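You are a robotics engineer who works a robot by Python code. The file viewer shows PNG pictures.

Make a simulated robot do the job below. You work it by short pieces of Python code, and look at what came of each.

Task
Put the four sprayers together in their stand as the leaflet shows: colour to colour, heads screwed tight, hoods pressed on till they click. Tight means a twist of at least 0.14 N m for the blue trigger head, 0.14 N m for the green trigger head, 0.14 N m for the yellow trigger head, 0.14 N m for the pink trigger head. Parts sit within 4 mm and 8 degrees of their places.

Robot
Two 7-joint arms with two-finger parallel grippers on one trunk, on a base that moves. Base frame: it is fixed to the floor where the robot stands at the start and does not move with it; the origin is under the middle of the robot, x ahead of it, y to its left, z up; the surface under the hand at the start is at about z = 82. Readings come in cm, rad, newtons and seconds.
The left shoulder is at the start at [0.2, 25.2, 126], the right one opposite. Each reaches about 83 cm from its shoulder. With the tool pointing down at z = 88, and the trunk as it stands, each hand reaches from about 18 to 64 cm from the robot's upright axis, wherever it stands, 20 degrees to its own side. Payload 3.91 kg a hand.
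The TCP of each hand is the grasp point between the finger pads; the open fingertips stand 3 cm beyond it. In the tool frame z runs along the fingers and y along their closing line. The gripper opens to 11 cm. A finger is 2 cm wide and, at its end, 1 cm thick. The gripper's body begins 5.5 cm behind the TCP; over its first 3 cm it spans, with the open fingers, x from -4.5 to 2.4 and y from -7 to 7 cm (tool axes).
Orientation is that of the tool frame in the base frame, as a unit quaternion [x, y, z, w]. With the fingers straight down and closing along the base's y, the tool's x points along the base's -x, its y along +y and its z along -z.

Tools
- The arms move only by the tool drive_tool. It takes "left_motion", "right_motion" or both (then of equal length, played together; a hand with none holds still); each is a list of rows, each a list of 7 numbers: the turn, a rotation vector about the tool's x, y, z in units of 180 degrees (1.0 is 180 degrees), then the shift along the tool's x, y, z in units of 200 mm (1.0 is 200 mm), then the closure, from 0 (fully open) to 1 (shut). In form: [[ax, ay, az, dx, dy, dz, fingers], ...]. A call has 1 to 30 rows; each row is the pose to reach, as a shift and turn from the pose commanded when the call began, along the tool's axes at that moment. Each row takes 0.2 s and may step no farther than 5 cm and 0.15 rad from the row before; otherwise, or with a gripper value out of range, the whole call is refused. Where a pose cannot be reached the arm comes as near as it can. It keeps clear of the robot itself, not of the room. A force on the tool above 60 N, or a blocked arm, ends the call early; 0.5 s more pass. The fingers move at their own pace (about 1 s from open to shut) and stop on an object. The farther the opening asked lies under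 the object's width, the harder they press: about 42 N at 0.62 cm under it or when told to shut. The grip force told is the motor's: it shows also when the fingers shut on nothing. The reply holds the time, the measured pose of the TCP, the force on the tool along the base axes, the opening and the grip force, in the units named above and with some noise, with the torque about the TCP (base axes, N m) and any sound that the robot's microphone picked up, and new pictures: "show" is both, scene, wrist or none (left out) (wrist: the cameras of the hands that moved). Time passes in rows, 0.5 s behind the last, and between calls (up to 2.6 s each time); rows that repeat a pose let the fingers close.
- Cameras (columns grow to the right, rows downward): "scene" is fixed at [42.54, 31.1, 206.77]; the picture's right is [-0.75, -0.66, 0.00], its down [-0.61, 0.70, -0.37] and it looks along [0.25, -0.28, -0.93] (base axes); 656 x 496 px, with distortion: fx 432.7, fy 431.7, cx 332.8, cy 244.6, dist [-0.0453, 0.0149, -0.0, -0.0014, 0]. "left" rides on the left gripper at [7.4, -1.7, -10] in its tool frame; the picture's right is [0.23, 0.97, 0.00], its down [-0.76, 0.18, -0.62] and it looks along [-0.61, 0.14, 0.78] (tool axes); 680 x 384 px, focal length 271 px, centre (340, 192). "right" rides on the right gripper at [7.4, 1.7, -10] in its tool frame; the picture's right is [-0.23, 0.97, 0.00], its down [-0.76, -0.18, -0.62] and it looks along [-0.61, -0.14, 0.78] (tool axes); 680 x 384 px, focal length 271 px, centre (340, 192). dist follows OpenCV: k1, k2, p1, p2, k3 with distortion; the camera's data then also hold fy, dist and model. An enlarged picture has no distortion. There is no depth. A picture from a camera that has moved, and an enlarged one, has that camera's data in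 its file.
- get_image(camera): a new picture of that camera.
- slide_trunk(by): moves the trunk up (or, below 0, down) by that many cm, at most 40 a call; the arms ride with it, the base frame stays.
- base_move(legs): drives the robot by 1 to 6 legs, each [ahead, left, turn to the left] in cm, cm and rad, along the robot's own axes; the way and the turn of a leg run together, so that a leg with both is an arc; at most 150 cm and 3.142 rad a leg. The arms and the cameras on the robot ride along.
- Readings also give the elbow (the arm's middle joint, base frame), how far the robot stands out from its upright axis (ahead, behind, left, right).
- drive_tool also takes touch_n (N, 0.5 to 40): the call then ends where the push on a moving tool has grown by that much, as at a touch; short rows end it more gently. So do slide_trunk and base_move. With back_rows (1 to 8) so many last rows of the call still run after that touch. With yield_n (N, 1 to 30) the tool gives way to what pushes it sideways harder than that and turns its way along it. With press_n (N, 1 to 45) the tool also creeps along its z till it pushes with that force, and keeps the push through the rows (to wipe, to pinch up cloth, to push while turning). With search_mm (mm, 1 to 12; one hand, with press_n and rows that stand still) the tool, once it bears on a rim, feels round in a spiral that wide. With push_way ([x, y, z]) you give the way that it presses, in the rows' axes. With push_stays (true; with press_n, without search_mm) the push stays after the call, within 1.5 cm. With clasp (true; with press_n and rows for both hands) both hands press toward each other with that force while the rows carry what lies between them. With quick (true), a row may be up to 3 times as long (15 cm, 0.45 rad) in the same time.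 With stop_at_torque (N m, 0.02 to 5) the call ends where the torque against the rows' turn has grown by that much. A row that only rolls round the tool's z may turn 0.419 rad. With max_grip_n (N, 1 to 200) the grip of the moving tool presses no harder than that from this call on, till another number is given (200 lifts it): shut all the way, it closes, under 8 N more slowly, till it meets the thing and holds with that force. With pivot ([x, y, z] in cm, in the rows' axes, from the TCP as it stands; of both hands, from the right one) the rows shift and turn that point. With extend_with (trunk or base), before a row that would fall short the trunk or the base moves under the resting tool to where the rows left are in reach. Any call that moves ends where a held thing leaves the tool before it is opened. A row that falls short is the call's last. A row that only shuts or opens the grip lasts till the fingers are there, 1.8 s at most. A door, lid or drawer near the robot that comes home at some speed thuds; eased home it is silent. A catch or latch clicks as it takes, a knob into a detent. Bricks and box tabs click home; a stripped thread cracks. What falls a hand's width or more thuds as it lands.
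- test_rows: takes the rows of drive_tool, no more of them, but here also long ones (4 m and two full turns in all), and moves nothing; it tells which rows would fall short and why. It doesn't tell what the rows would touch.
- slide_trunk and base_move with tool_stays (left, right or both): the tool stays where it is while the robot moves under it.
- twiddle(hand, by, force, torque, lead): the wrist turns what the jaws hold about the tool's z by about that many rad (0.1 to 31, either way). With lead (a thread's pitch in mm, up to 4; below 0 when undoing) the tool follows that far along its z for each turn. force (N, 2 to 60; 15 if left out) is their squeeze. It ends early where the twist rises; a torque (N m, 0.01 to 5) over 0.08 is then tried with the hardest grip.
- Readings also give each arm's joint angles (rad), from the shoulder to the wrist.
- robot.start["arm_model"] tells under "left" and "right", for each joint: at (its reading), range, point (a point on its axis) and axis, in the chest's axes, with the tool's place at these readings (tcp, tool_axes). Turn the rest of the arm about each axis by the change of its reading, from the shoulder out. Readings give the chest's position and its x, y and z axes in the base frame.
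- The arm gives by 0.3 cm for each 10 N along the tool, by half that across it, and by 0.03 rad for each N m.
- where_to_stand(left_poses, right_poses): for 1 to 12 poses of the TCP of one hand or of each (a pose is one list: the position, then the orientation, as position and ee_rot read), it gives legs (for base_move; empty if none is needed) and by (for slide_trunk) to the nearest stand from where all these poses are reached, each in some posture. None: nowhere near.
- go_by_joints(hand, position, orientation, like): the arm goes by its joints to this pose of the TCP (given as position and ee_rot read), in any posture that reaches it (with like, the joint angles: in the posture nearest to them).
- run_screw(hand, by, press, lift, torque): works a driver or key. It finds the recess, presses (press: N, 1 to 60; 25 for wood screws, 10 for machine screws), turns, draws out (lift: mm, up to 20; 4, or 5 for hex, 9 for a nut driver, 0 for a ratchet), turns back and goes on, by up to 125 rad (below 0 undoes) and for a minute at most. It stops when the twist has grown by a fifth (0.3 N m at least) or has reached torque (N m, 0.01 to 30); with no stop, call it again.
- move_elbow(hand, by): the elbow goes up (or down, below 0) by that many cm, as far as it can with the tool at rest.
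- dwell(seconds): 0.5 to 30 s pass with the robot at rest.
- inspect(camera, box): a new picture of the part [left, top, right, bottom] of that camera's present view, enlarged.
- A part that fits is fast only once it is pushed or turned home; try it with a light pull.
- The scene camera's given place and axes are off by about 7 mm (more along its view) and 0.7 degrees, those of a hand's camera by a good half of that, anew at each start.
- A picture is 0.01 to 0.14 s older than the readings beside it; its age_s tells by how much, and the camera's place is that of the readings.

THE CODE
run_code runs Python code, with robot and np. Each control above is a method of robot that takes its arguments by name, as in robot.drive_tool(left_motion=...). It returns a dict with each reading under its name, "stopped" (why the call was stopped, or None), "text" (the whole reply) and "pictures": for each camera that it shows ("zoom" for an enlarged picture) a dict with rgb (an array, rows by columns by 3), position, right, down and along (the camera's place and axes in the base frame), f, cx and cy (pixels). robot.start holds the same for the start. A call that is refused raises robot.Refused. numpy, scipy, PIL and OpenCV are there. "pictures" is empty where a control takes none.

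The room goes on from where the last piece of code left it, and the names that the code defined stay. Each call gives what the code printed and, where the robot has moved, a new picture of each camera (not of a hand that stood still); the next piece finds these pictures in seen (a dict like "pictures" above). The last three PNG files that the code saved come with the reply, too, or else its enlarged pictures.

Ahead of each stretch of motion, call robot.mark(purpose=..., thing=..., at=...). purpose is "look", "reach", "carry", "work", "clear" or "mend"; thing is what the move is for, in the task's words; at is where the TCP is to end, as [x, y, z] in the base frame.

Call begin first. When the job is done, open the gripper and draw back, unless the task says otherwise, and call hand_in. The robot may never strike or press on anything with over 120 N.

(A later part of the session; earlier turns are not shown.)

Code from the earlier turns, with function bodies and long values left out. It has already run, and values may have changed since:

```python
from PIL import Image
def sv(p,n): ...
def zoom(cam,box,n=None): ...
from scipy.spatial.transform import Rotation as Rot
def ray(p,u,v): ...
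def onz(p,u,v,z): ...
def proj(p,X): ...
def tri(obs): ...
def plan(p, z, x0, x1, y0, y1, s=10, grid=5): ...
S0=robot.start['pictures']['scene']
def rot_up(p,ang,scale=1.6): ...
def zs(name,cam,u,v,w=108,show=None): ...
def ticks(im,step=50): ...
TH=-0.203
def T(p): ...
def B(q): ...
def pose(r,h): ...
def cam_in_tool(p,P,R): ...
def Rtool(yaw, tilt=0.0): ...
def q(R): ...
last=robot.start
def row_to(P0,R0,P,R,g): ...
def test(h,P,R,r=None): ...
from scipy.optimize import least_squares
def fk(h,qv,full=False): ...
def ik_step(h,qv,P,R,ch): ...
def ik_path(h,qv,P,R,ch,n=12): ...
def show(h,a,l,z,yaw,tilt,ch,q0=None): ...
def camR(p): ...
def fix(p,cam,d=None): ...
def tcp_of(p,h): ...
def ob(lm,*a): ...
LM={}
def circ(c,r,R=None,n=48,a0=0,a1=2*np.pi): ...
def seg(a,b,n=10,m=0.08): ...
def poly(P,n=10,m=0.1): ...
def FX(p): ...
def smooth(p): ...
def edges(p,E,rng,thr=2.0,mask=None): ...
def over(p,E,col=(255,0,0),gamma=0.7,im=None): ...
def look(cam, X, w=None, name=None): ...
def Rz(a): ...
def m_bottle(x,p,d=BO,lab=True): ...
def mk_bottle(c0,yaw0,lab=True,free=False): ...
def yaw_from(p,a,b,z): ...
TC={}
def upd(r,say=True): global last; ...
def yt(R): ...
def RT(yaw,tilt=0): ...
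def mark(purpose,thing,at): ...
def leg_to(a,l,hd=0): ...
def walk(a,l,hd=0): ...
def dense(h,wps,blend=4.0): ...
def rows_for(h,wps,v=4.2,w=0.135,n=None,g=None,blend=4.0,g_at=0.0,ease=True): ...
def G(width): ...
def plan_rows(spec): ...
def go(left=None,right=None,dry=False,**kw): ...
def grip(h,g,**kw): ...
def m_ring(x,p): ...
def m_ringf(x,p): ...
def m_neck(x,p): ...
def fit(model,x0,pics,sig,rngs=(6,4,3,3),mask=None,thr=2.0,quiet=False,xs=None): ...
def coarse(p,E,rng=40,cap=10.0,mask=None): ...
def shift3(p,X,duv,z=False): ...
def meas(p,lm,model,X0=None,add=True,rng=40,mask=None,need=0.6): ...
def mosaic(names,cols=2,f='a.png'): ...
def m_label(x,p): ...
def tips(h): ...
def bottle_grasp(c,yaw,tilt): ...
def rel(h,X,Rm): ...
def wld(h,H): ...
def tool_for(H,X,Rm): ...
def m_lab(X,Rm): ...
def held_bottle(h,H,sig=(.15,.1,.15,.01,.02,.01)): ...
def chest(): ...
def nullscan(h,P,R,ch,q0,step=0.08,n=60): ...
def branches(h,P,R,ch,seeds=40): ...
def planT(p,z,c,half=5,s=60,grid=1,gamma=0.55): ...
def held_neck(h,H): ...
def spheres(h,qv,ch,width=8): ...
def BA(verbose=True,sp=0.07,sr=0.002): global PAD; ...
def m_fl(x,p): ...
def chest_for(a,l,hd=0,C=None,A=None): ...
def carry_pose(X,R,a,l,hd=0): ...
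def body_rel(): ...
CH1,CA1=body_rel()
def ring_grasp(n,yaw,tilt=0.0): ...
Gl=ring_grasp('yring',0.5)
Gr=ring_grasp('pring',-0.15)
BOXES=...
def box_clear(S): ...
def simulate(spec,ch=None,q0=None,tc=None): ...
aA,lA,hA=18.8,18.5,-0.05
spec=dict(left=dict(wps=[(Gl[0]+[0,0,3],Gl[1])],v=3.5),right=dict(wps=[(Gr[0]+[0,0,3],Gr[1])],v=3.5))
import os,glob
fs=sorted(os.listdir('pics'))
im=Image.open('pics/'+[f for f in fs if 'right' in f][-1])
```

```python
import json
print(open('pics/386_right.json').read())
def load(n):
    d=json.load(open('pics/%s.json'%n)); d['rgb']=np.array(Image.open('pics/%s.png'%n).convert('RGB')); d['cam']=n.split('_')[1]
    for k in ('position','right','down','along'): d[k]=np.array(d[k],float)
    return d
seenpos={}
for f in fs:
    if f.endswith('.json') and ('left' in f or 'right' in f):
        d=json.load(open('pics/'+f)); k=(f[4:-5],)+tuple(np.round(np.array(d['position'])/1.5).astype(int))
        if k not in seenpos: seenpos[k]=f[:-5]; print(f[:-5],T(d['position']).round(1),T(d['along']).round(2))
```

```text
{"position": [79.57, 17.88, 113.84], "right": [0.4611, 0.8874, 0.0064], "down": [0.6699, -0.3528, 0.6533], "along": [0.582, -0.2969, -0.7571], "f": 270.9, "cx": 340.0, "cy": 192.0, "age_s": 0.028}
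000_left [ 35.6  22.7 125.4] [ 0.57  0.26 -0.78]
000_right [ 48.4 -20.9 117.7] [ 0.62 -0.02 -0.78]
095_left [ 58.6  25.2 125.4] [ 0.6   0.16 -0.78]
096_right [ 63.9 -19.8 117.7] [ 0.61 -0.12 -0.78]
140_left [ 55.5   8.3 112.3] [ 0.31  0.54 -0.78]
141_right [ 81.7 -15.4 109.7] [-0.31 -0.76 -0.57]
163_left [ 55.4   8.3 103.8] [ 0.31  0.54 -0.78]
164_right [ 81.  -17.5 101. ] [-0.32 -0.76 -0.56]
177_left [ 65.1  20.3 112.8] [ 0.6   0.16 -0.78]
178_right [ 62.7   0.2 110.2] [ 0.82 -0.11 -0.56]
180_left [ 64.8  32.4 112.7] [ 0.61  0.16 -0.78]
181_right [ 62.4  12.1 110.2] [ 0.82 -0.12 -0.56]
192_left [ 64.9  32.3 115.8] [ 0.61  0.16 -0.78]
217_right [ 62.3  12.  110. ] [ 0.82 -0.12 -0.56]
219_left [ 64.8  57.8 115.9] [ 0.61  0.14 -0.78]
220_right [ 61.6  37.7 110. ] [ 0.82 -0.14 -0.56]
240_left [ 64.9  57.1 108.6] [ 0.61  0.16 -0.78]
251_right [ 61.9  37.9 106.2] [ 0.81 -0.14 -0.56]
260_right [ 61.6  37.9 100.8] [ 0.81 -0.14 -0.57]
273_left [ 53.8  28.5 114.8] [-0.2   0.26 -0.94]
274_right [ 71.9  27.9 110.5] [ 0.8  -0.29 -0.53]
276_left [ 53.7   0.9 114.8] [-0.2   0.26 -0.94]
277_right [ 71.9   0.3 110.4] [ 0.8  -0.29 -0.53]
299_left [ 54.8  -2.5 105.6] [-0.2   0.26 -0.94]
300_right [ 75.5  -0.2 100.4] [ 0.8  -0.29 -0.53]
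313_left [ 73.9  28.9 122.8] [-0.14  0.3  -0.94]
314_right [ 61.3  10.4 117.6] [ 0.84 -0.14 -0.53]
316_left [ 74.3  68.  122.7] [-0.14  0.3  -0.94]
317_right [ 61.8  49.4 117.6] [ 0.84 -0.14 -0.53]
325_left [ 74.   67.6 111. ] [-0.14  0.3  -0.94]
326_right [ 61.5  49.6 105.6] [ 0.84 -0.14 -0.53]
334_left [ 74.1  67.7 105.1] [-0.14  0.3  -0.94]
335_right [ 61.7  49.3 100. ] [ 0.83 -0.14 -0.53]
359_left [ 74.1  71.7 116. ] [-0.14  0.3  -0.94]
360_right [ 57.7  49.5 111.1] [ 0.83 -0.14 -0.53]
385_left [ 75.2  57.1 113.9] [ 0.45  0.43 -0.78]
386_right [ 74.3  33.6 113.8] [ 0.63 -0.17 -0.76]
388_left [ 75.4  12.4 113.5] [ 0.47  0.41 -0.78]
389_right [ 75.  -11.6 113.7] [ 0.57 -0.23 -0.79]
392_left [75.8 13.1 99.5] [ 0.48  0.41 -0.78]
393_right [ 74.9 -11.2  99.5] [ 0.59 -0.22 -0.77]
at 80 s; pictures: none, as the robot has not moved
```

```python
OLD={n:load(n) for n in ['317_right','316_left','219_left','359_left','385_left','386_right','388_left','389_right','314_right','181_right']}
def g(p,gm=0.65): return (255*(p['rgb']/255.)**gm).astype(np.uint8)
mosaic([g(OLD[n]) for n in ['317_right','316_left','219_left','359_left']],f='a.png')
mosaic([g(OLD[n]) for n in ['385_left','386_right','388_left','389_right']],f='b.png')
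print([f for f in fs if 'scene.png' in f])
mosaic([load('387_scene')['rgb'],load('394_scene')['rgb']],f='c.png')
```

```text
['000_scene.png', '001_scene.png', '063_scene.png', '089_scene.png', '094_scene.png', '097_scene.png', '110_scene.png', '116_scene.png', '142_scene.png', '168_scene.png', '174_scene.png', '179_scene.png', '182_scene.png', '196_scene.png', '218_scene.png', '221_scene.png', '242_scene.png', '252_scene.png', '261_scene.png', '268_scene.png', '270_scene.png', '275_scene.png', '278_scene.png', '308_scene.png', '310_scene.png', '315_scene.png', '318_scene.png', '331_scene.png', '336_scene.png', '354_scene.png', '356_scene.png', '364_scene.png', '373_scene.png', '375_scene.png', '377_scene.png', '379_scene.png', '382_scene.png', '387_scene.png', '394_scene.png']
at 80 s; pictures: a.png, b.png, c.png
```

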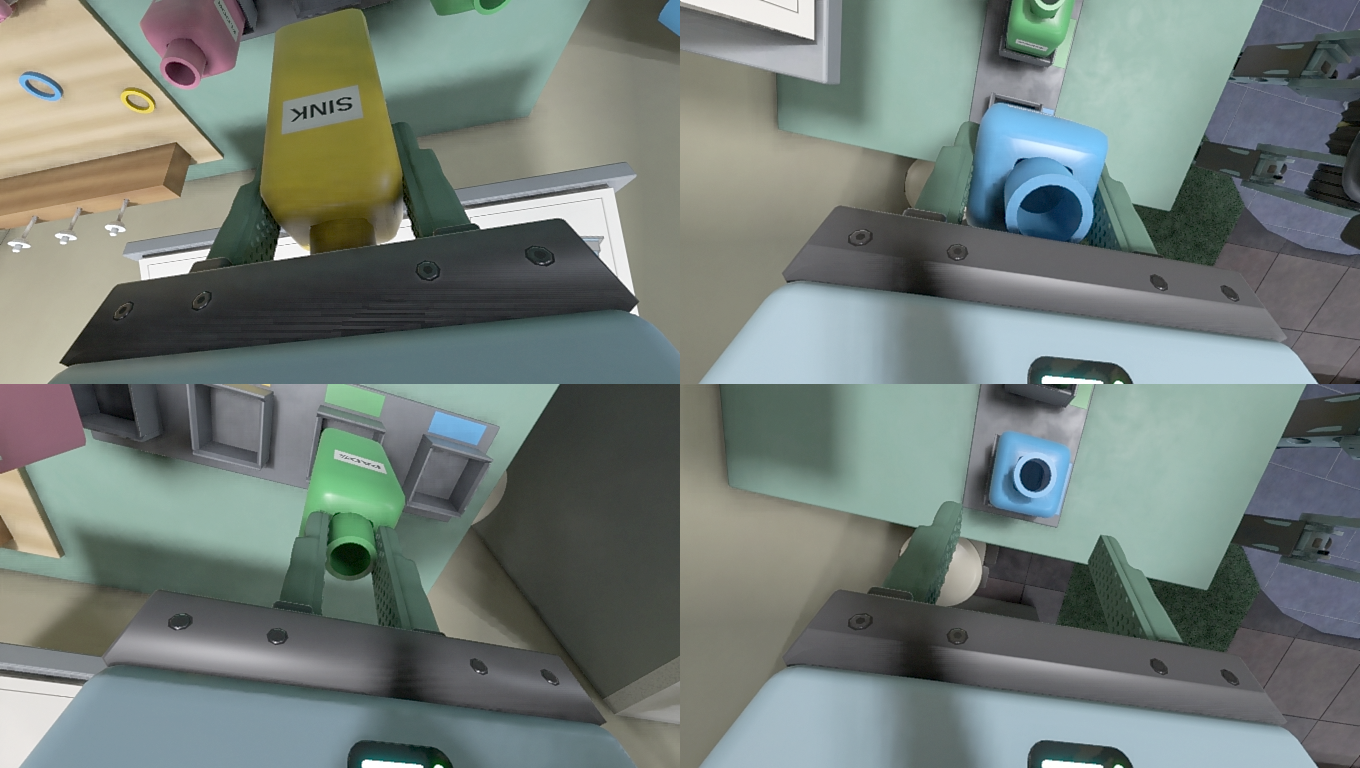

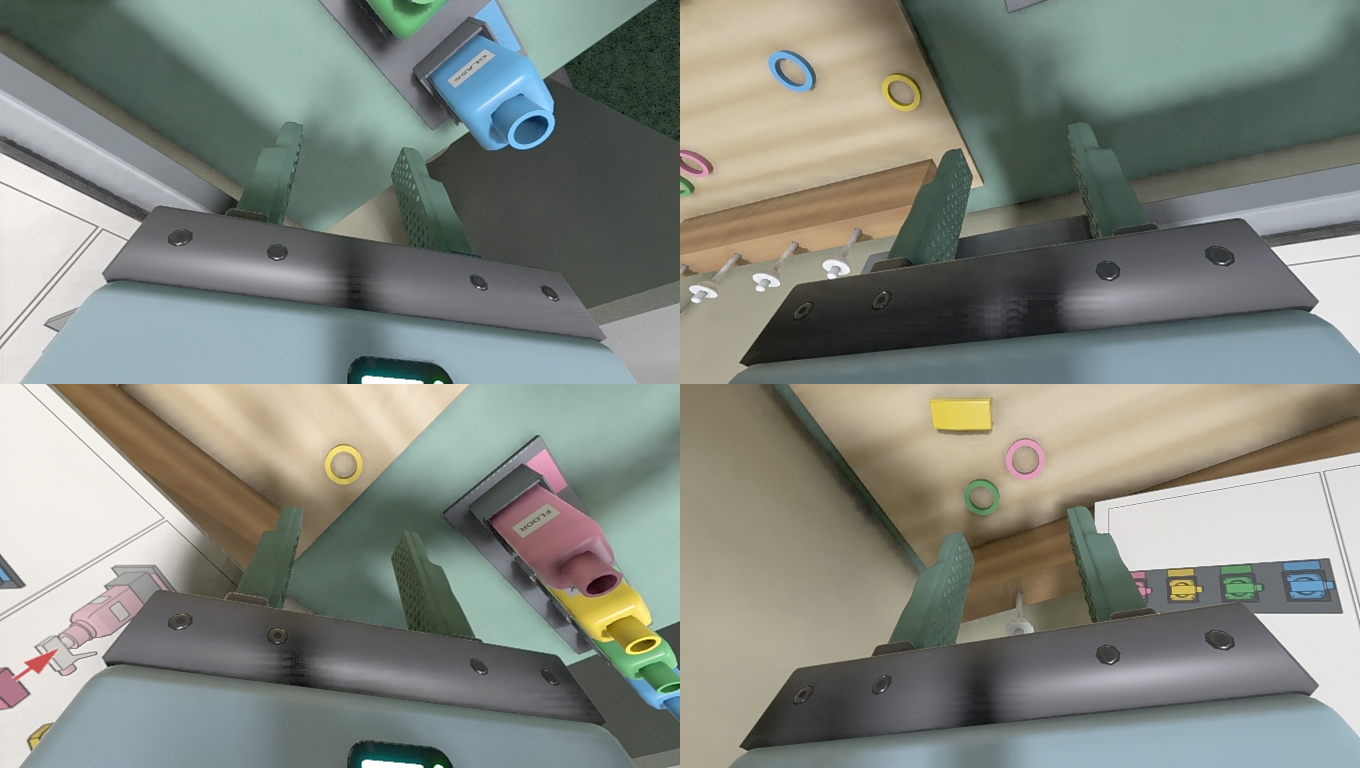

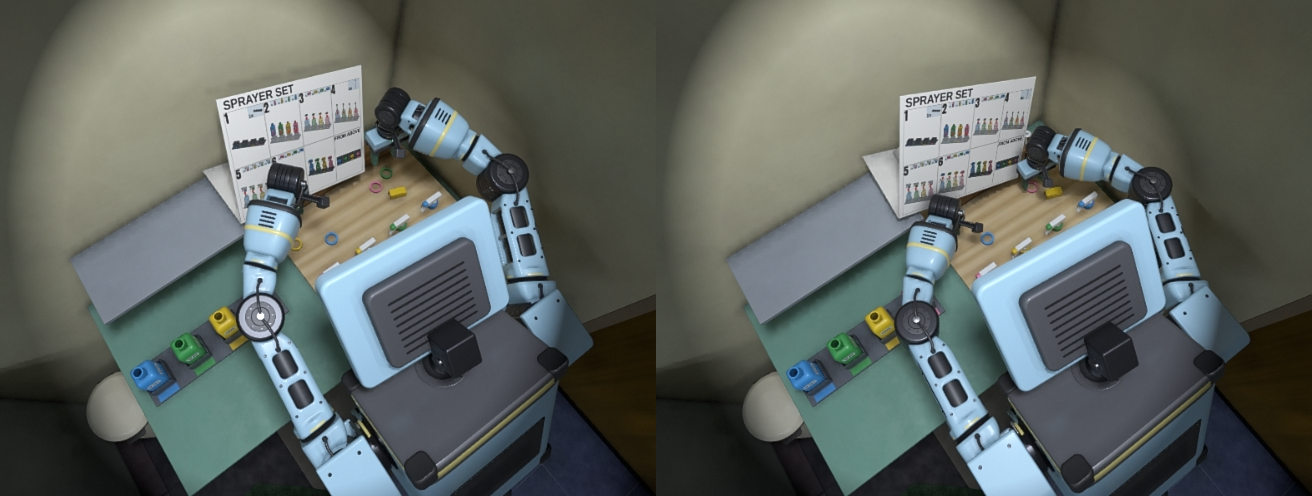

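```python
z2=load('002_zoom'); z2['cam']='scene'; s394=load('394_scene'); s387=load('387_scene')
def tt(*obs):
    X,r=tri([(FX(p),u,v) for p,u,v in obs]); return T(X).round(1),r
print('shelf FL',tt((z2,238,474),(OLD['317_right'],636,176),(OLD['316_left'],148,82)))
print('shelf FR',tt((z2,589,250),(OLD['317_right'],125,253)))
print('leaf BL',tt((z2,247,462),(OLD['317_right'],612,188),(OLD['316_left'],136,39)))
print('leaf BR',tt((z2,574,254),(OLD['317_right'],139,260)))
for nm,uv in [('TL',(29,260)),('TR',(447,27))]:
    print(nm,[T(onz(FX(z2),*uv,z)).round(1) for z in (130,135,140,145,150)])
for nm,uv in [('shelf RL',(72,258)),('shelf FL',(106,323))]: print(nm,T(onz(FX(s394),*uv,107)).round(1))
zoom('scene',[60,150,290,335],'a.png'); zoom('right',[430,170,680,330],'b.png'); zoom('left',[0,170,200,320],'c.png')
```

```text
shelf FL (array([ 83.8,  69.1, 107. ]), [0.21, 0.06, 0.17])
shelf FR (array([ 83.3,  23.6, 106.7]), [0.14, 0.14])
leaf BL (array([ 84.1,  67.4, 107.6]), [0.07, 0.03, 0.09])
leaf BR (array([ 83.5,  25.5, 107.6]), [0.11, 0.11])
TL [array([102.2,  68.4, 130. ]), array([ 97.8,  66.5, 135. ]), array([ 93.4,  64.5, 140. ]), array([ 88.9,  62.6, 145. ]), array([ 84.5,  60.6, 150. ])]
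TR [array([101.6,  24.5, 130. ]), array([ 97.2,  25.5, 135. ]), array([ 92.8,  26.4, 140. ]), array([ 88.5,  27.3, 145. ]), array([ 84.1,  28.3, 150. ])]
shelf RL [103.8  68.4 107. ]
shelf FL [ 83.8  68.8 107. ]
at 80 s; pictures: a.png, b.png, c.png
```

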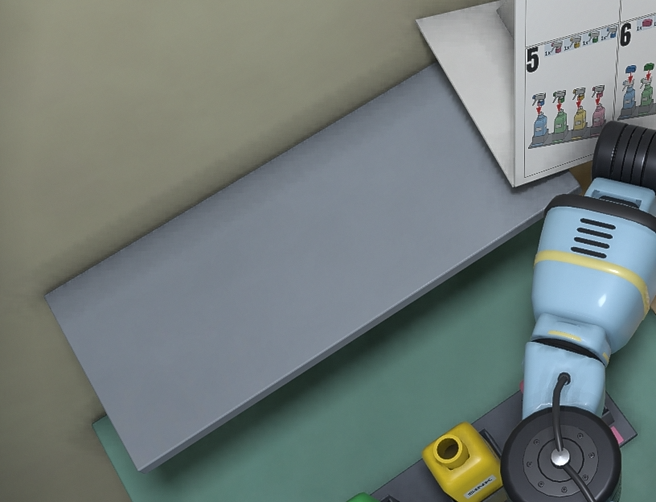

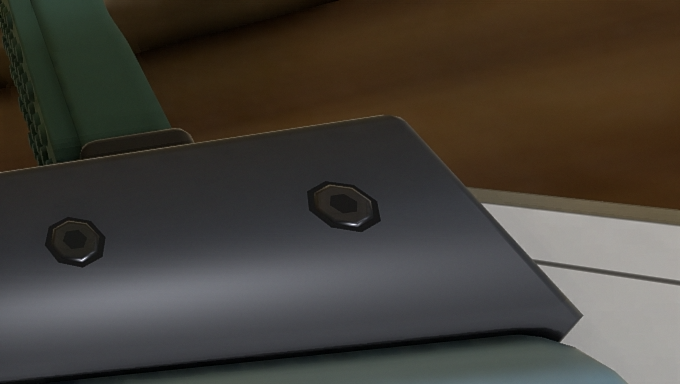

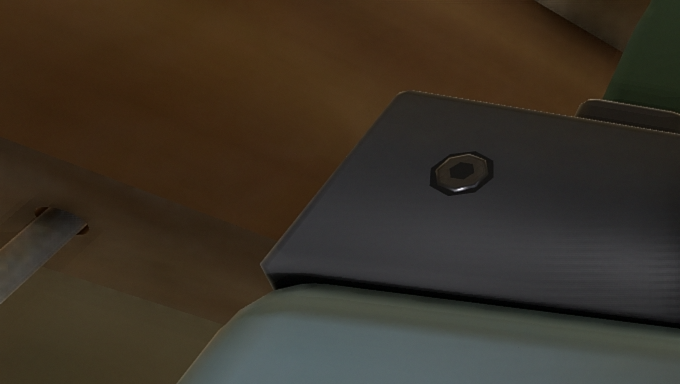

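```python
def leaf_pts(d):
    W,H,lean,D=d
    up=np.array([np.sin(lean),0,np.cos(lean)])*H
    return dict(BL=np.array([0,W/2,0]),BR=np.array([0,-W/2,0]),TL=up+[0,W/2,0],TR=up+[0,-W/2,0],RL=np.array([D,W/2,-0.1]))
def leaf_world(x,v): return B(x[:3])+Rz(TH)@Rot.from_rotvec(x[3:6]).as_matrix()@v
z395=load('395_zoom'); z395['cam']='scene'
O0=[(z2,'BL',247,462),(z2,'BR',574,254),(z2,'TL',29,260),(z2,'TR',447,27),(OLD['317_right'],'BL',612,188),(OLD['317_right'],'BR',139,260),(OLD['316_left'],'BL',136,39)]
O2=[(z395,'BL',156,418),(z395,'TL',155,96),(z395,'TR',512,45),(z395,'BR',462,313),(z395,'RL',57,255)]
O1=[(s387,'BL',243,223),(s387,'TL',217,100),(s387,'TR',360,65),(s387,'BR',365,174),(s387,'RL',203,170),(OLD['389_right'],'BR',415,118)]
def res(x):
    L=leaf_pts(x[:4]); r=[(x[0]-42)/0.3,(x[1]-29.7)/0.5,x[7]/0.002,x[8]/0.002]
    for O,xx in ((O0,x[4:10]),(O1,x[10:16]),(O2,x[16:22])):
        for p,k,u,v in O: r+=list((proj(FX(p),leaf_world(xx,L[k]))[0]-[u,v])/(1.5 if p['f']>600 else 1.0))
    return r
s=least_squares(res,[42,29.7,0.52,19, 83.8,46.5,107.6,0,0,0, 85,6,102,0.2,0,0, 85,6,100,0.3,0,0]); x=s.x
print(np.round(s.fun,1)); LD=x[:4]; LEAF0=x[4:10]; LEAF=x[16:22]; print(LD)
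for xx in (x[4:10],x[10:16],x[16:22]):
    print(xx,{k:T(leaf_world(xx,v)).round(1).tolist() for k,v in leaf_pts(LD).items()},'RR',T(leaf_world(xx,np.array([LD[3],-21,0]))).round(1))
zoom('scene',[200,135,270,195],'a.png'); zoom('scene',[345,110,400,190],'b.png')
```

```text
[-0.1  0.4  0.   0.   0.4  0.7 -0.6 -0.4 -0.3  0.4 -0.8  0.2  0.6 -0.8 -0.7 -1.  -0.7 -0.7 -0.5  0.5  0.1 -0.4  0.2  0.6 -0.7 -2.3 -0.1  0.4 -0.2
 -0.3 -0.7  0.6  0.4 -0.2 -0.6  0.3  0.7 -0.5  0.2 -0.3]
[41.957 29.879  0.536 19.137]
[ 83.761  46.419 107.55    0.      0.     -0.012] {'BL': [84.0, 67.4, 107.6], 'BR': [83.5, 25.4, 107.5], 'TL': [99.3, 67.2, 133.2], 'TR': [98.8, 25.3, 133.2], 'RL': [103.1, 67.2, 107.4]} RR [102.6  25.2 107.5]
[ 84.209  10.049 102.821   0.356  -0.002  -0.004] {'BL': [84.3, 29.7, 110.1], 'BR': [84.1, -9.6, 95.5], 'TL': [99.5, 20.7, 134.2], 'TR': [99.3, -18.6, 119.6], 'RL': [103.4, 29.7, 110.1]} RR [103.3  -9.7  95.5]
[ 84.289  10.069 102.302   0.454  -0.182  -0.054] {'BL': [84.5, 28.9, 111.5], 'BR': [84.1, -8.8, 93.1], 'TL': [94.7, 16.4, 136.7], 'TR': [94.3, -21.2, 118.2], 'RL': [103.3, 27.2, 114.6]} RR [102.9 -10.5  96.2]
at 80 s; pictures: a.png, b.png
```

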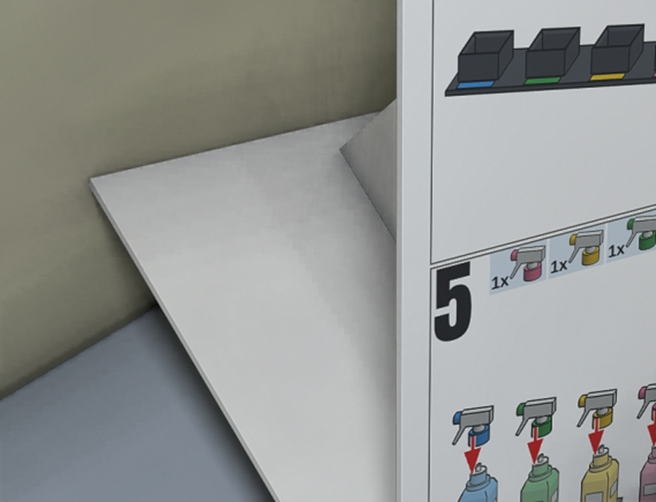

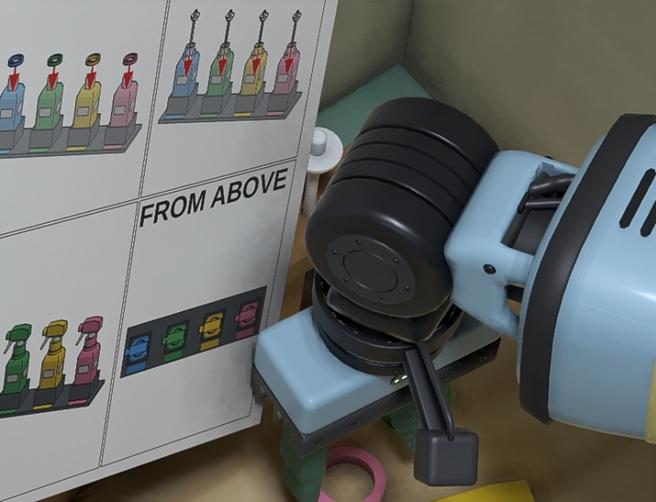

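```python
BOXES['leaflet']=([200,200,200],[201,201,201]); BOXES['shelf']=([83.4,23.5,105.2],[104,69.2,107.1]); BOXES['rearwall']=([103.6,-40,0],[110,150,250])
Pl,Rl=TC['left']; Pr,Rr=TC['right']
spec=dict(left=dict(wps=[(Pl+B([-5,-1,1.5]),Rl)],v=0.6),right=dict(wps=[(Pr+B([-3.5,0.5,2.5]),Rr)],v=0.6))
qs=simulate(spec)
print(box_clear(spheres('left',last['left_joint angles'],chest())[:18]))
p=load('%03d_zoom'%max(int(f[:3]) for f in os.listdir('pics') if 'zoom' in f)); 
p=zoom('scene',[200,135,270,195]); p['cam']='scene'
Rl_=Rz(TH)@Rot.from_rotvec(LEAF[3:6]).as_matrix(); O_=B(LEAF[:3])
for uv in [(340,150),(396,240)]:
    o,d=ray(FX(p),*uv); n=Rl_[:,2]; X=o+d*((O_-o)@n)/(d@n); print('prop foot, leaflet frame',Rl_.T@(X-O_))
pw=zoom('scene',[330,250,656,496]); 
zo=load('%s'%'002_zoom')
print([T(onz(FX(dict(S0,cam='scene')),*uv,z)).round(1) for uv,z in [((495,362),0),((439,305.5),0),((508,253),82.3),((386,119),82.3)]])
```

```text
rows 11 arm-arm (15.0, 10) wall (0.9, 9) ik err 0.0 joint (0.46, 'l2') | arm/box {'left': (-1.0, 'shelf:12', 0), 'right': (4.0, 'tubes:15', 0)} | fingers {'left': (3.3, 'table:5', 0), 'right': (3.3, 'table:2', 0)} {'left': [2.11, 0.15, -1.71, 1.21, -1.49, 1.46, -1.55], 'right': [2.14, 0.67, -1.73, 1.3, 1.66, -1.47, 0.7]}
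(-1.3, 'shelf:12')
prop foot, leaflet frame [17.971 12.922  0.   ]
prop foot, leaflet frame [14.431 12.874 -0.   ]
[array([  9.2, -35.5,   0. ]), array([ 45.3, -32.9,   0. ]), array([ 40.4, -32.5,  82.3]), array([102.2, -35.1,  82.3])]
at 80 s; pictures: 403_zoom.png, 404_zoom.png
```

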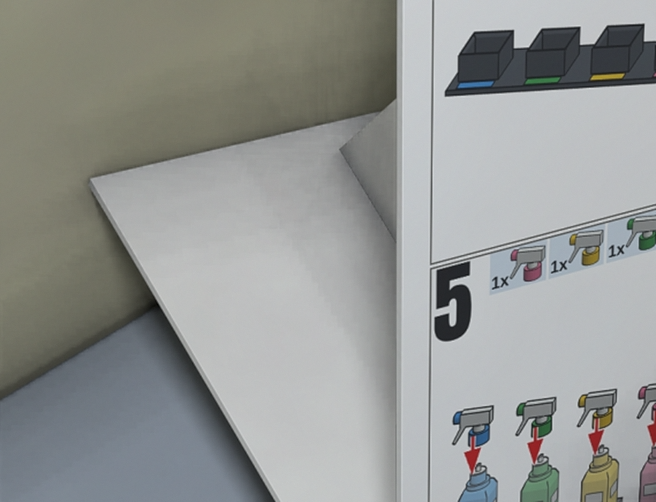

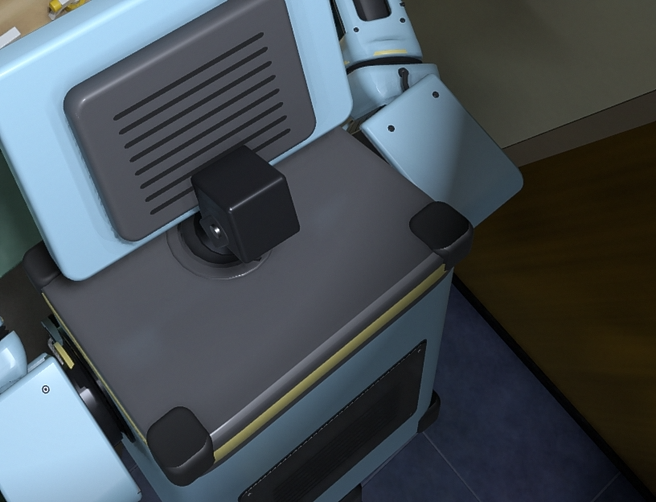

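```python
spec=dict(left=dict(wps=[(Pl+B([-5,-1,1.5]),Rl)],v=0.6),right=dict(wps=[(Pr+B([-1.8,0,2.8]),Rr)],v=0.6))
simulate(spec)
mark('mend','leaflet',Pr+B([-1.8,0,2.8]))
go(**spec)
```

```text
rows 11 arm-arm (15.6, 10) wall (2.1, 9) ik err 0.0 joint (0.46, 'l2') | arm/box {'left': (-1.0, 'shelf:12', 0), 'right': (3.9, 'tubes:15', 0)} | fingers {'left': (3.3, 'table:5', 0), 'right': (3.3, 'table:2', 0)} {'left': [2.11, 0.15, -1.71, 1.21, -1.49, 1.46, -1.55], 'right': [2.14, 0.63, -1.73, 1.19, 1.66, -1.48, 0.64]}
t=83.5 stopped: None | base [19.4 17.7] -0.047
  left [76.53 17.41 91.29] yaw/tilt 0.496 0.003 w 5.4 g 0.0 F [0.3, 0.5, 0.3] M [-0.01, 0.01, 0.0] q [ 2.12  0.17 -1.7   1.25 -1.49  1.47 -1.53] elb [ 60.  44. 113.]
  right [ 80.85 -14.08  92.13] yaw/tilt -0.150 -0.004 w 5.37 g 0.1 F [-0.5, -0.1, -0.9] M [0.05, 0.03, -0.01] q [ 2.13  0.61 -1.71  1.15  1.66 -1.5   0.64] elb [ 53. -26. 113.]
  >> left joints allow a turn about the tool's z of: [1.396, -4.538]
  >> right joints allow a turn about the tool's z of: [2.269, -3.491]
  >> the left wrist leant on something, up to 28 N
  >> stops so far: 1
at 83 s; pictures: scene, right, left
```

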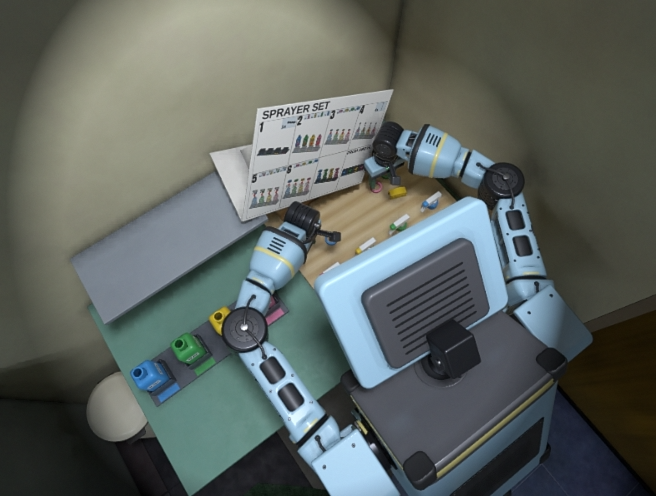

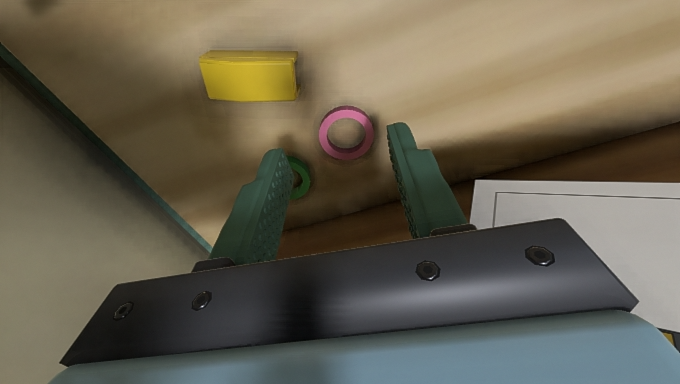

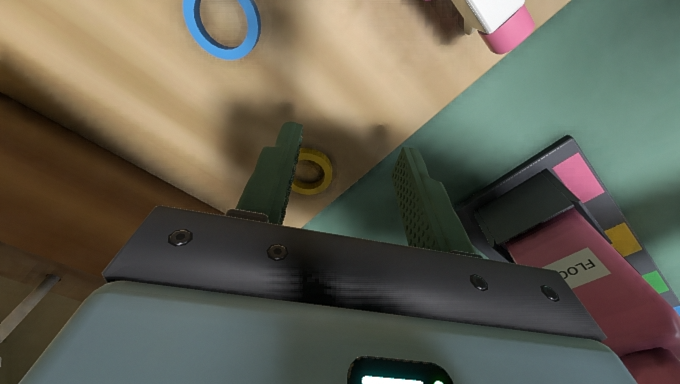

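```python
zl=zoom('scene',[190,70,430,250],'a.png'); zl['cam']='scene'
zr=zoom('right',[440,130,680,330],'b.png'); zr['cam']='right'
zoom('scene',[200,140,290,235],'c.png');
```

```text
at 83 s; pictures: a.png, b.png, c.png
```

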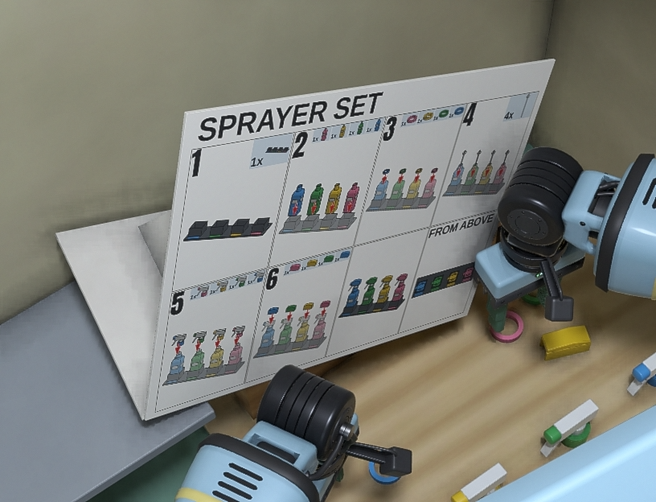

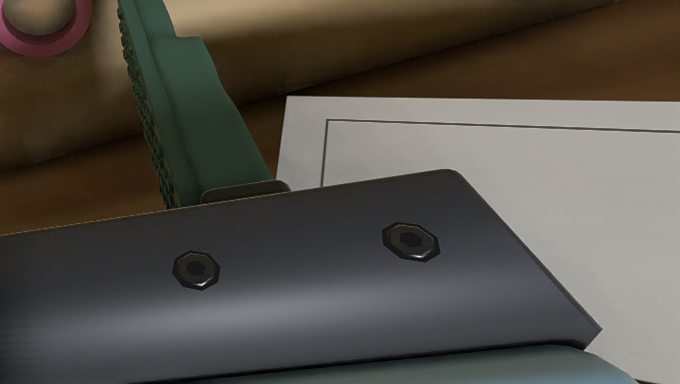

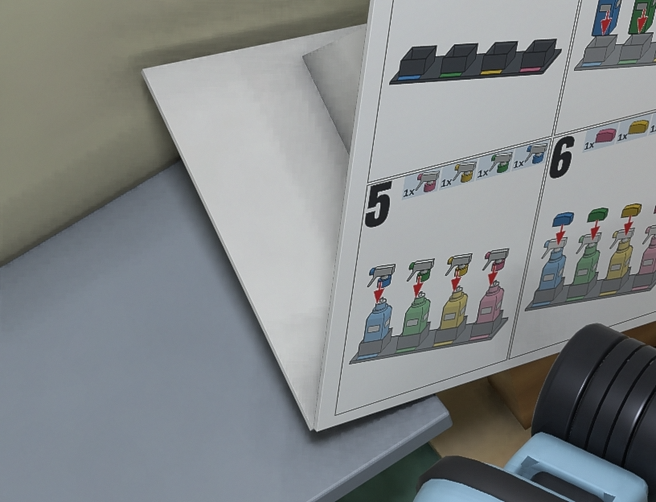

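```python
def leaf_fit(O,x0):
    L=leaf_pts(LD); s=least_squares(lambda x:np.concatenate([(proj(FX(p),leaf_world(x,L[k]))[0]-[u,v]) for p,k,u,v in O]),x0)
    xx=s.x; print(s.fun.round(1)); print(xx,{k:T(leaf_world(xx,v)).round(1).tolist() for k,v in L.items()},'RR',T(leaf_world(xx,np.array([LD[3],-21,0]))).round(1)); return xx
LEAF=leaf_fit([(zl,'BL',146,419),(zl,'TL',185,111),(zl,'TR',555,58),(zl,'BR',467,314),(zl,'RL',56,233),(zr,'BR',287,96)],LEAF)
Rl_=Rz(TH)@Rot.from_rotvec(LEAF[3:6]).as_matrix(); O_=B(LEAF[:3])
for n in ('t1f','t2f','t3f','t4f'): print(n,Rl_.T@(LM[n]+[0,0,1.2]-O_))
for X in ([83.5,23.6,107],[103,23.6,107],[90.9,-8,92.2],[95,-8,92.2]): print(X,Rl_.T@(B(X)-O_))
```

```text
[ 0.3  0.4 -0.3 -0.  -1.4  1.3  1.1  1.5  1.8 -0.8  0.2  0.7]
[ 83.845  10.618 101.12    0.455  -0.322  -0.109] {'BL': [84.5, 29.4, 110.5], 'BR': [83.2, -8.1, 91.7], 'TL': [90.5, 16.1, 136.6], 'TR': [89.1, -21.4, 117.8], 'RL': [102.6, 26.1, 115.8]} RR [101.2 -11.5  97.1]
t1f [ 8.286 -2.86  -4.339]
t2f [  9.748 -10.984  -0.53 ]
t3f [ 11.213 -19.101   3.278]
t4f [ 12.662 -27.228   7.091]
[83.5, 23.6, 107] [-0.942 14.222 -0.275]
[103, 23.6, 107] [17.462 14.844 -6.689]
[90.9, -8, 92.2] [  7.406 -20.406  -2.177]
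[95, -8, 92.2] [ 11.275 -20.275  -3.525]
at 83 s; pictures: none, as the robot has not moved
```

```python
def leaf_frame(x): return B(x[:3]),Rz(TH)@Rot.from_rotvec(x[3:6]).as_matrix()
UPS=np.array([np.sin(LD[2]),0,np.cos(LD[2])]); NRM=np.array([np.cos(LD[2]),0,-np.sin(LD[2])])
def leaf_grasp(x,back=0.0,al=0.2,hgt=14.0):
    O,Q=leaf_frame(x); z=np.array([0,-1,0])*np.cos(al)+UPS*np.sin(al); xt=UPS*np.cos(al)+np.array([0,1,0])*np.sin(al); y=np.cross(z,xt)
    R=Q@np.array([xt,y,z]).T; P=O+Q@(UPS*hgt+NRM*0.15+[0,21-2.3,0])
    return P-back*R[:,2],R
Gp=leaf_grasp(LEAF); G0=leaf_grasp(LEAF,8.5); Gf=leaf_grasp(LEAF0)
for n,(P,R) in (('grasp',Gp),('pre',G0),('final',Gf)): print(n,T(P).round(1),'z',T(R[:,2]).round(2),'x',T(R[:,0]).round(2),'wrist',T(P-19*R[:,2]).round(1))
Pl,Rl=TC['left']
s1=dict(left=dict(wps=[(B([70,20,112]),RT(1.0,-0.3))],g=G(6)))
q1=simulate(s1)
for hd,lr in ((-0.3,40),(-0.45,43),(-0.45,38)):
    chL=chest_for(18.8,lr,hd,CH1,CA1); print(hd,lr,'shoulder',T(chL[0]+chL[1]@[2,25.2,0]).round(1))
    qq=q1['left']
    for P,R in (G0,Gp,(Gf[0]+B([0,-30,6]),Gf[1]),Gf):
        qq,e,pts=ik_path('left',qq,P,R,chL,20); print('  ',qq.round(2),'err %.1f'%e,'elbow',T(pts[3]).round(0),box_clear(spheres('left',qq,chL,3)))
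```

```text
grasp [ 87.4  21.1 121.7] z [ 0.01 -0.96 -0.27] x [ 0.2  -0.26  0.94] wrist [ 87.2  39.4 126.8]
pre [ 87.3  29.3 124. ] z [ 0.01 -0.96 -0.27] x [ 0.2  -0.26  0.94] wrist [ 87.1  47.6 129. ]
final [ 91.3  65.  119.5] z [ 0.09 -0.98  0.17] x [0.5  0.19 0.84] wrist [ 89.6  83.7 116.3]
rows 8 arm-arm (16.6, 0) wall (2.3, 0) ik err 0.0 joint (0.34, 'l6') | arm/box {'left': (2.7, 'shelf:12', 0), 'right': (5.1, 'tubes:15', 0)} | fingers {'left': (4.0, 'heads:5', 0), 'right': (5.9, 'table:2', 0)} {'left': [2.36, 0.37, -1.45, 1.41, -1.08, 1.67, -0.96], 'right': [2.13, 0.61, -1.71, 1.15, 1.66, -1.5, 0.64]}
-0.3 40 shoulder [ 32.6  61.7 112.1]
   [ 2.17  0.5  -1.18  1.02 -0.83  1.02 -0.63] err 0.0 elbow [ 65.  66. 117.] (8.4, 'rearwall:14')
   [ 2.16  0.29 -1.2   0.85 -0.86  0.95 -0.67] err 0.0 elbow [ 66.  59. 116.] (8.3, 'rearwall:14')
   [ 1.94  0.58 -0.93  1.05 -0.57  0.83 -0.59] err 0.0 elbow [ 65.  69. 110.] (5.2, 'rearwall:17')
   [ 1.79  0.97 -0.76  0.81 -0.39  1.44 -0.75] err 0.0 elbow [ 60.  81. 109.] (4.9, 'shelf:14')
-0.45 43 shoulder [ 35.7  62.4 112.1]
   [ 2.17  0.71 -1.2   1.2  -0.88  0.93 -0.51] err 0.0 elbow [ 68.  68. 116.] (8.4, 'rearwall:14')
   [ 2.16  0.51 -1.24  1.06 -0.92  0.85 -0.54] err 0.0 elbow [ 69.  62. 116.] (8.3, 'rearwall:14')
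   [ 1.89  0.79 -0.92  1.24 -0.58  0.71 -0.53] err 0.0 elbow [ 68.  72. 110.] (4.6, 'shelf:8')
   [ 1.57  1.25 -0.68  1.07 -0.24  1.29 -0.77] err 0.0 elbow [ 60.  85. 108.] (4.9, 'shelf:14')
-0.45 38 shoulder [ 35.7  57.4 112.1]
   [ 2.16  0.83 -1.19  1.27 -0.83  0.98 -0.54] err 0.0 elbow [ 67.  67. 116.] (8.4, 'rearwall:14')
   [ 2.15  0.65 -1.23  1.18 -0.89  0.87 -0.54] err 0.0 elbow [ 69.  61. 115.] (8.3, 'rearwall:14')
   [ 1.88  0.91 -0.92  1.28 -0.5   0.77 -0.56] err 0.0 elbow [ 67.  70. 110.] (4.9, 'shelf:8')
   [ 1.65  1.27 -0.74  0.92 -0.22  1.45 -0.78] err 0.0 elbow [ 60.  81. 109.] (4.9, 'shelf:14')
at 83 s; pictures: none, as the robot has not moved
```

```python
mark('mend','leaflet',G0[0])
go(**s1)
F=np.linalg.norm(last['left_wrist_force'])
if last['stopped'] is None and F<3:
    upd(robot.base_move(legs=[[-6.5,7,0]],touch_n=8))
```

```text
t=85.6 stopped: None | base [19.4 17.7] -0.047
  left [ 70.03  19.87 112.01] yaw/tilt 1.007 -0.306 w 6.04 g 0.0 F [0.2, 0.6, 0.1] M [0.03, 0.0, 0.01] q [ 2.38  0.37 -1.47  1.4  -1.06  1.66 -0.96] elb [ 58.  50. 122.]
  right [ 80.86 -14.08  92.17] yaw/tilt -0.150 -0.002 w 5.37 g 0.0 F [-0.7, -1.3, 0.0] M [0.05, -0.05, -0.03] q [ 2.14  0.61 -1.71  1.16  1.67 -1.5   0.64] elb [ 52. -26. 113.]
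  >> left joints allow a turn about the tool's z of: [2.094, -4.363]
  >> stops so far: 1
t=88.2 stopped: None | base [12.7 24.9] -0.054
  left [ 64.2   27.15 111.85] yaw/tilt 1.008 -0.305 w 6.04 g 0.0 F [0.7, -0.2, 0.2] M [0.01, -0.03, 0.01] q [ 2.38  0.37 -1.47  1.4  -1.06  1.66 -0.96] elb [ 52.  58. 122.]
  right [74.89 -6.78 92.17] yaw/tilt -0.151 -0.002 w 5.37 g 0.1 F [-0.9, -0.2, 0.1] M [0.09, -0.04, -0.02] q [ 2.14  0.61 -1.71  1.16  1.66 -1.5   0.64] elb [ 47. -18. 113.]
  >> stops so far: 1
at 88 s; pictures: scene, right, left
```

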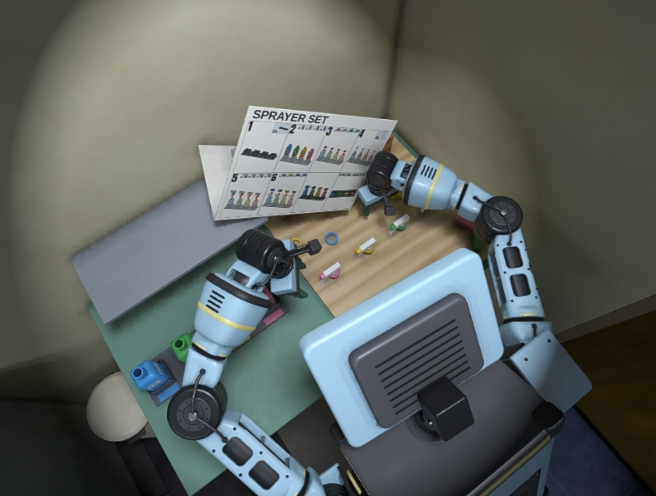

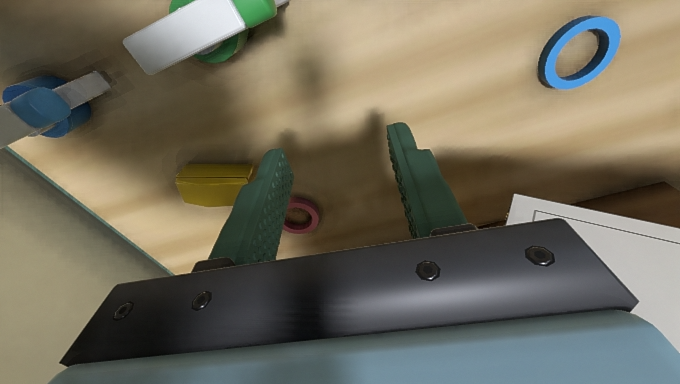

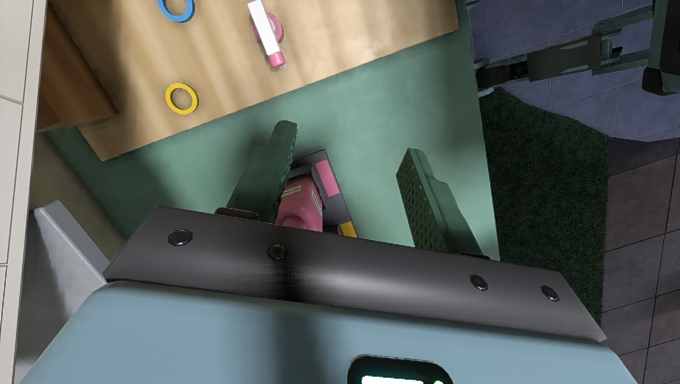

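```python
zl=zoom('scene',[185,85,415,245],'a.png'); zl['cam']='scene'
zr=zoom('right',[460,150,680,310],'b.png'); zr['cam']='right'
r=robot.get_image(camera='scene'); sv(r['pictures']['scene'],'c.png')
print(np.abs(r['pictures']['scene']['rgb'].astype(int)-seen['scene']['rgb']).max(-1)[100:230,190:400].mean())
```

```text
1.3438827838827838
at 88 s; pictures: a.png, b.png, c.png
```

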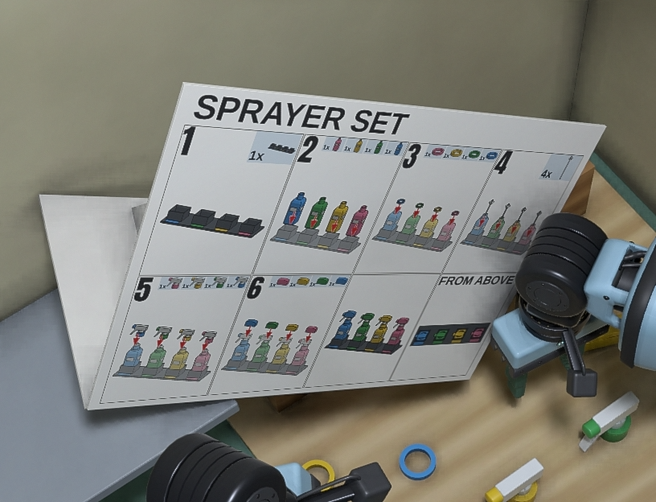

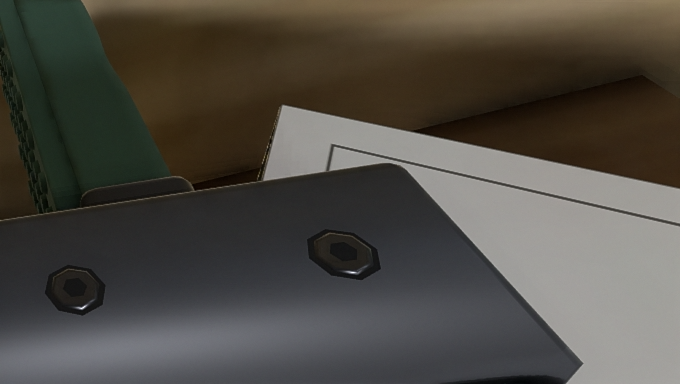

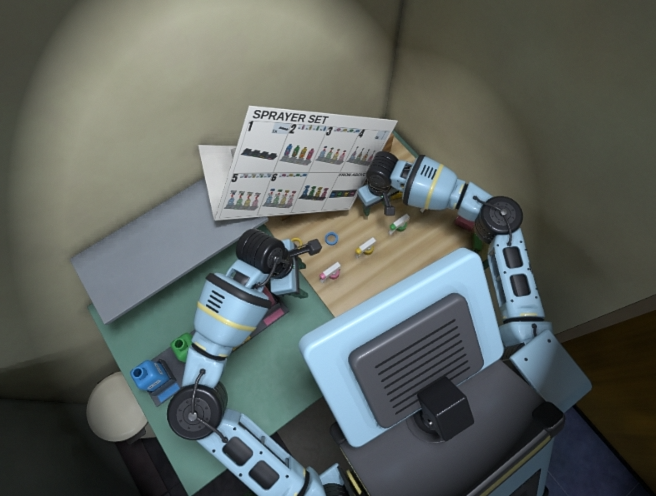

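```python
LEAF=leaf_fit([(zl,'BL',88,409),(zl,'TL',183,82),(zl,'TR',606,125),(zl,'BR',469,379),(zl,'RL',39,194),(zr,'BR',281,105)],LEAF)
O_,Rl_=leaf_frame(LEAF)
for n in ('t1f','t2f','t3f','t4f'): print(n,Rl_.T@(LM[n]+[0,0,1.2]-O_))
for X in ([83.5,23.6,107],[103,23.6,107],[90.9,-8,92.2],[90.9,-2,92.2]): print(X,Rl_.T@(B(X)-O_))
print('COM',T(O_+Rl_@[8.7,0,8]).round(1))
S=spheres('right',last['right_joint angles'],chest(),5.4)
for i in (10,11,12,13,14,15,16):
    v=Rl_.T@(S[i,:3]-O_); print(i,'in front of board %.1f'%(-v@NRM-S[i,3]),'up %.1f'%(v@UPS),'y %.1f'%v[1])
p,r,pts,axs=fk('right',last['right_joint angles'],True); C,A=chest(); w=Rl_.T@(C+A@pts[5]-O_); ax=Rl_.T@A@axs[5]; print('wrist',-w@NRM,w@UPS,w[1],'axis.n',ax@NRM)
```

```text
[-0.2  0.3  0.1  0.2 -1.4  0.2  0.8 -0.2  1.5 -0.5  0.2  0.1]
[ 82.164  17.666 103.791   0.53   -0.349  -0.313] {'BL': [86.3, 34.8, 115.1], 'BR': [78.0, 0.5, 92.5], 'TL': [89.7, 17.9, 139.5], 'TR': [81.3, -16.4, 116.9], 'RL': [103.5, 27.7, 119.6]} RR [95.1 -6.7 97.1]
t1f [11.895 -8.28  -4.606]
t2f [ 15.198 -15.743  -0.603]
t3f [ 18.503 -23.2     3.398]
t4f [ 21.796 -30.669   7.405]
[83.5, 23.6, 107] [-0.265  6.852 -0.525]
[103, 23.6, 107] [17.176 10.729 -8.336]
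[90.9, -8, 92.2] [ 14.678 -25.516  -1.697]
[90.9, -2, 92.2] [ 12.42  -20.607  -4.304]
COM [ 86.7  10.9 112.3]
10 in front of board 4.7 up 19.9 y -19.7
11 in front of board 2.3 up 17.8 y -16.0
12 in front of board -0.4 up 20.5 y -19.1
13 in front of board -0.1 up 13.4 y -21.3
14 in front of board -0.6 up 13.1 y -26.9
15 in front of board -1.0 up 8.3 y -19.3
16 in front of board -0.5 up 10.7 y -23.1
wrist 6.169401132337743 19.123470498318067 -17.534120519651903 axis.n 0.5486099060541233
at 88 s; pictures: none, as the robot has not moved
```

```python
AL=0.35
Gp=leaf_grasp(LEAF,0,AL); G0=leaf_grasp(LEAF,8.5,AL); LEAFT=LEAF0+[-0.3,-1.0,0,0,0,0]; Gf=leaf_grasp(LEAFT,0,AL)
for n,(P,R) in (('grasp',Gp),('pre',G0),('final',Gf)): print(n,T(P).round(1),'z',T(R[:,2]).round(2),'x',T(R[:,0]).round(2),'wrist',T(P-19*R[:,2]).round(1))
for hd,lr in ((-0.33,35),(-0.38,35),(-0.38,31)):
    chL=chest_for(18.8,lr,hd,CH1,CA1); print(hd,lr)
    qr,e,pts=ik_path('right',last['right_joint angles'],*TC['right'],chL,10); print('  right',qr.round(2),'err %.1f'%e,T(pts[3]).round(0))
    qq=np.array(last['left_joint angles']); p,r=fk('left',qq); print('  left rides to',T(chL[0]+chL[1]@p).round(1))
    for P,R in (G0,Gp,(Gf[0]+B([0,-28,5]),Gf[1]),Gf,(Gf[0]-7*Gf[1][:,2],Gf[1])):
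        qq,e,pts=ik_path('left',qq,P,R,chL,20); print('  ',qq.round(2),'err %.1f'%e,'elbow',T(pts[3]).round(0),box_clear(spheres('left',qq,chL,3)))
```

```text
grasp [ 87.6  25.  125.3] z [-0.15 -0.96 -0.23] x [ 0.17 -0.25  0.95] wrist [ 90.4  43.3 129.6]
pre [ 88.9  33.2 127.2] z [-0.15 -0.96 -0.23] x [ 0.17 -0.25  0.95] wrist [ 91.7  51.5 131.5]
final [ 91.   64.  119.5] z [ 0.16 -0.94  0.29] x [0.48 0.34 0.81] wrist [ 87.8  81.9 113.9]
-0.33 35
  right [ 2.1   0.38 -1.7   0.93  1.67 -1.5   0.37] err 0.0 [ 44. -11. 113.]
  left rides to [ 68.6  22.9 112.5]
   [ 2.25  0.57 -1.16  0.75 -0.64  1.39 -0.83] err 0.0 elbow [ 66.  62. 119.] (5.4, 'rearwall:12')
   [ 2.21  0.46 -1.18  0.81 -0.66  1.23 -0.81] err 0.0 elbow [ 66.  58. 118.] (6.6, 'rearwall:12')
   [ 1.81  0.8  -0.9   1.27 -0.35  0.69 -0.73] err 0.0 elbow [ 64.  69. 108.] (3.4, 'shelf:9')
   [ 1.67  1.11 -0.74  0.89 -0.18  1.36 -0.81] err 0.0 elbow [ 58.  79. 108.] (3.4, 'shelf:14')
   [ 1.69  1.13 -0.74  0.67 -0.18  1.58 -0.83] err 0.0 elbow [ 58.  79. 108.] (6.4, 'shelf:14')
-0.38 35
  right [ 2.09  0.26 -1.69  0.81  1.68 -1.51  0.31] err 0.0 [ 44.  -9. 113.]
  left rides to [ 67.9  20.5 112.5]
   [ 2.24  0.67 -1.16  0.86 -0.63  1.36 -0.8 ] err 0.0 elbow [ 66.  63. 118.] (5.3, 'rearwall:12')
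   [ 2.2   0.57 -1.19  0.92 -0.66  1.19 -0.77] err 0.0 elbow [ 67.  59. 117.] (6.5, 'rearwall:12')
   [ 1.79  0.89 -0.89  1.33 -0.32  0.66 -0.74] err 0.0 elbow [ 64.  70. 108.] (3.3, 'shelf:9')
   [ 1.6   1.21 -0.73  0.95 -0.11  1.34 -0.84] err 0.0 elbow [ 58.  79. 108.] (3.4, 'shelf:14')
   [ 1.61  1.23 -0.73  0.73 -0.11  1.56 -0.85] err 0.0 elbow [ 57.  79. 108.] (6.4, 'shelf:14')
-0.38 31
  right [ 2.1   0.24 -1.69  0.89  1.67 -1.51  0.42] err 0.0 [ 45. -12. 113.]
  left rides to [ 67.9  16.5 112.5]
   [ 2.24  0.75 -1.16  0.87 -0.61  1.41 -0.81] err 0.0 elbow [ 66.  61. 118.] (5.4, 'rearwall:12')
   [ 2.2   0.66 -1.19  0.97 -0.63  1.23 -0.78] err 0.0 elbow [ 67.  58. 117.] (6.6, 'rearwall:12')
   [ 1.79  0.98 -0.9   1.33 -0.24  0.73 -0.77] err 0.0 elbow [ 63.  69. 108.] (3.6, 'shelf:9')
   [ 1.7   1.2  -0.8   0.77 -0.11  1.49 -0.83] err 0.0 elbow [ 58.  75. 109.] (3.4, 'shelf:14')
   [ 1.86  1.12 -0.84  0.32 -0.22  1.83 -0.83] err 0.0 elbow [ 60.  72. 111.] (6.4, 'shelf:14')
at 88 s; pictures: none, as the robot has not moved
```

```python
mark('mend','leaflet',G0[0])
upd(robot.base_move(legs=[leg_to(18.5,35,-0.33)],tool_stays='right'))
zl=zoom('scene',[185,85,415,245],'a.png'); zl['cam']='scene'
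zr=zoom('right',[460,150,680,310],'b.png'); zr['cam']='right'
```

```text
t=91.3 stopped: None | base [18.8 34.9] -0.324
  left [ 68.39  23.4  111.87] yaw/tilt 0.731 -0.306 w 6.04 g 0.0 F [-0.8, -0.4, 0.2] M [-0.01, -0.02, 0.06] q [ 2.38  0.37 -1.47  1.4  -1.06  1.66 -0.96] elb [ 65.  56. 122.]
  right [74.99 -6.71 92.21] yaw/tilt -0.148 -0.005 w 5.37 g 0.0 F [-0.6, -0.7, -0.1] M [0.05, -0.04, -0.03] q [ 2.1   0.38 -1.67  0.91  1.66 -1.53  0.36] elb [ 44. -10. 112.]
  >> stops so far: 1
at 91 s; pictures: scene, left, a.png, b.png
```

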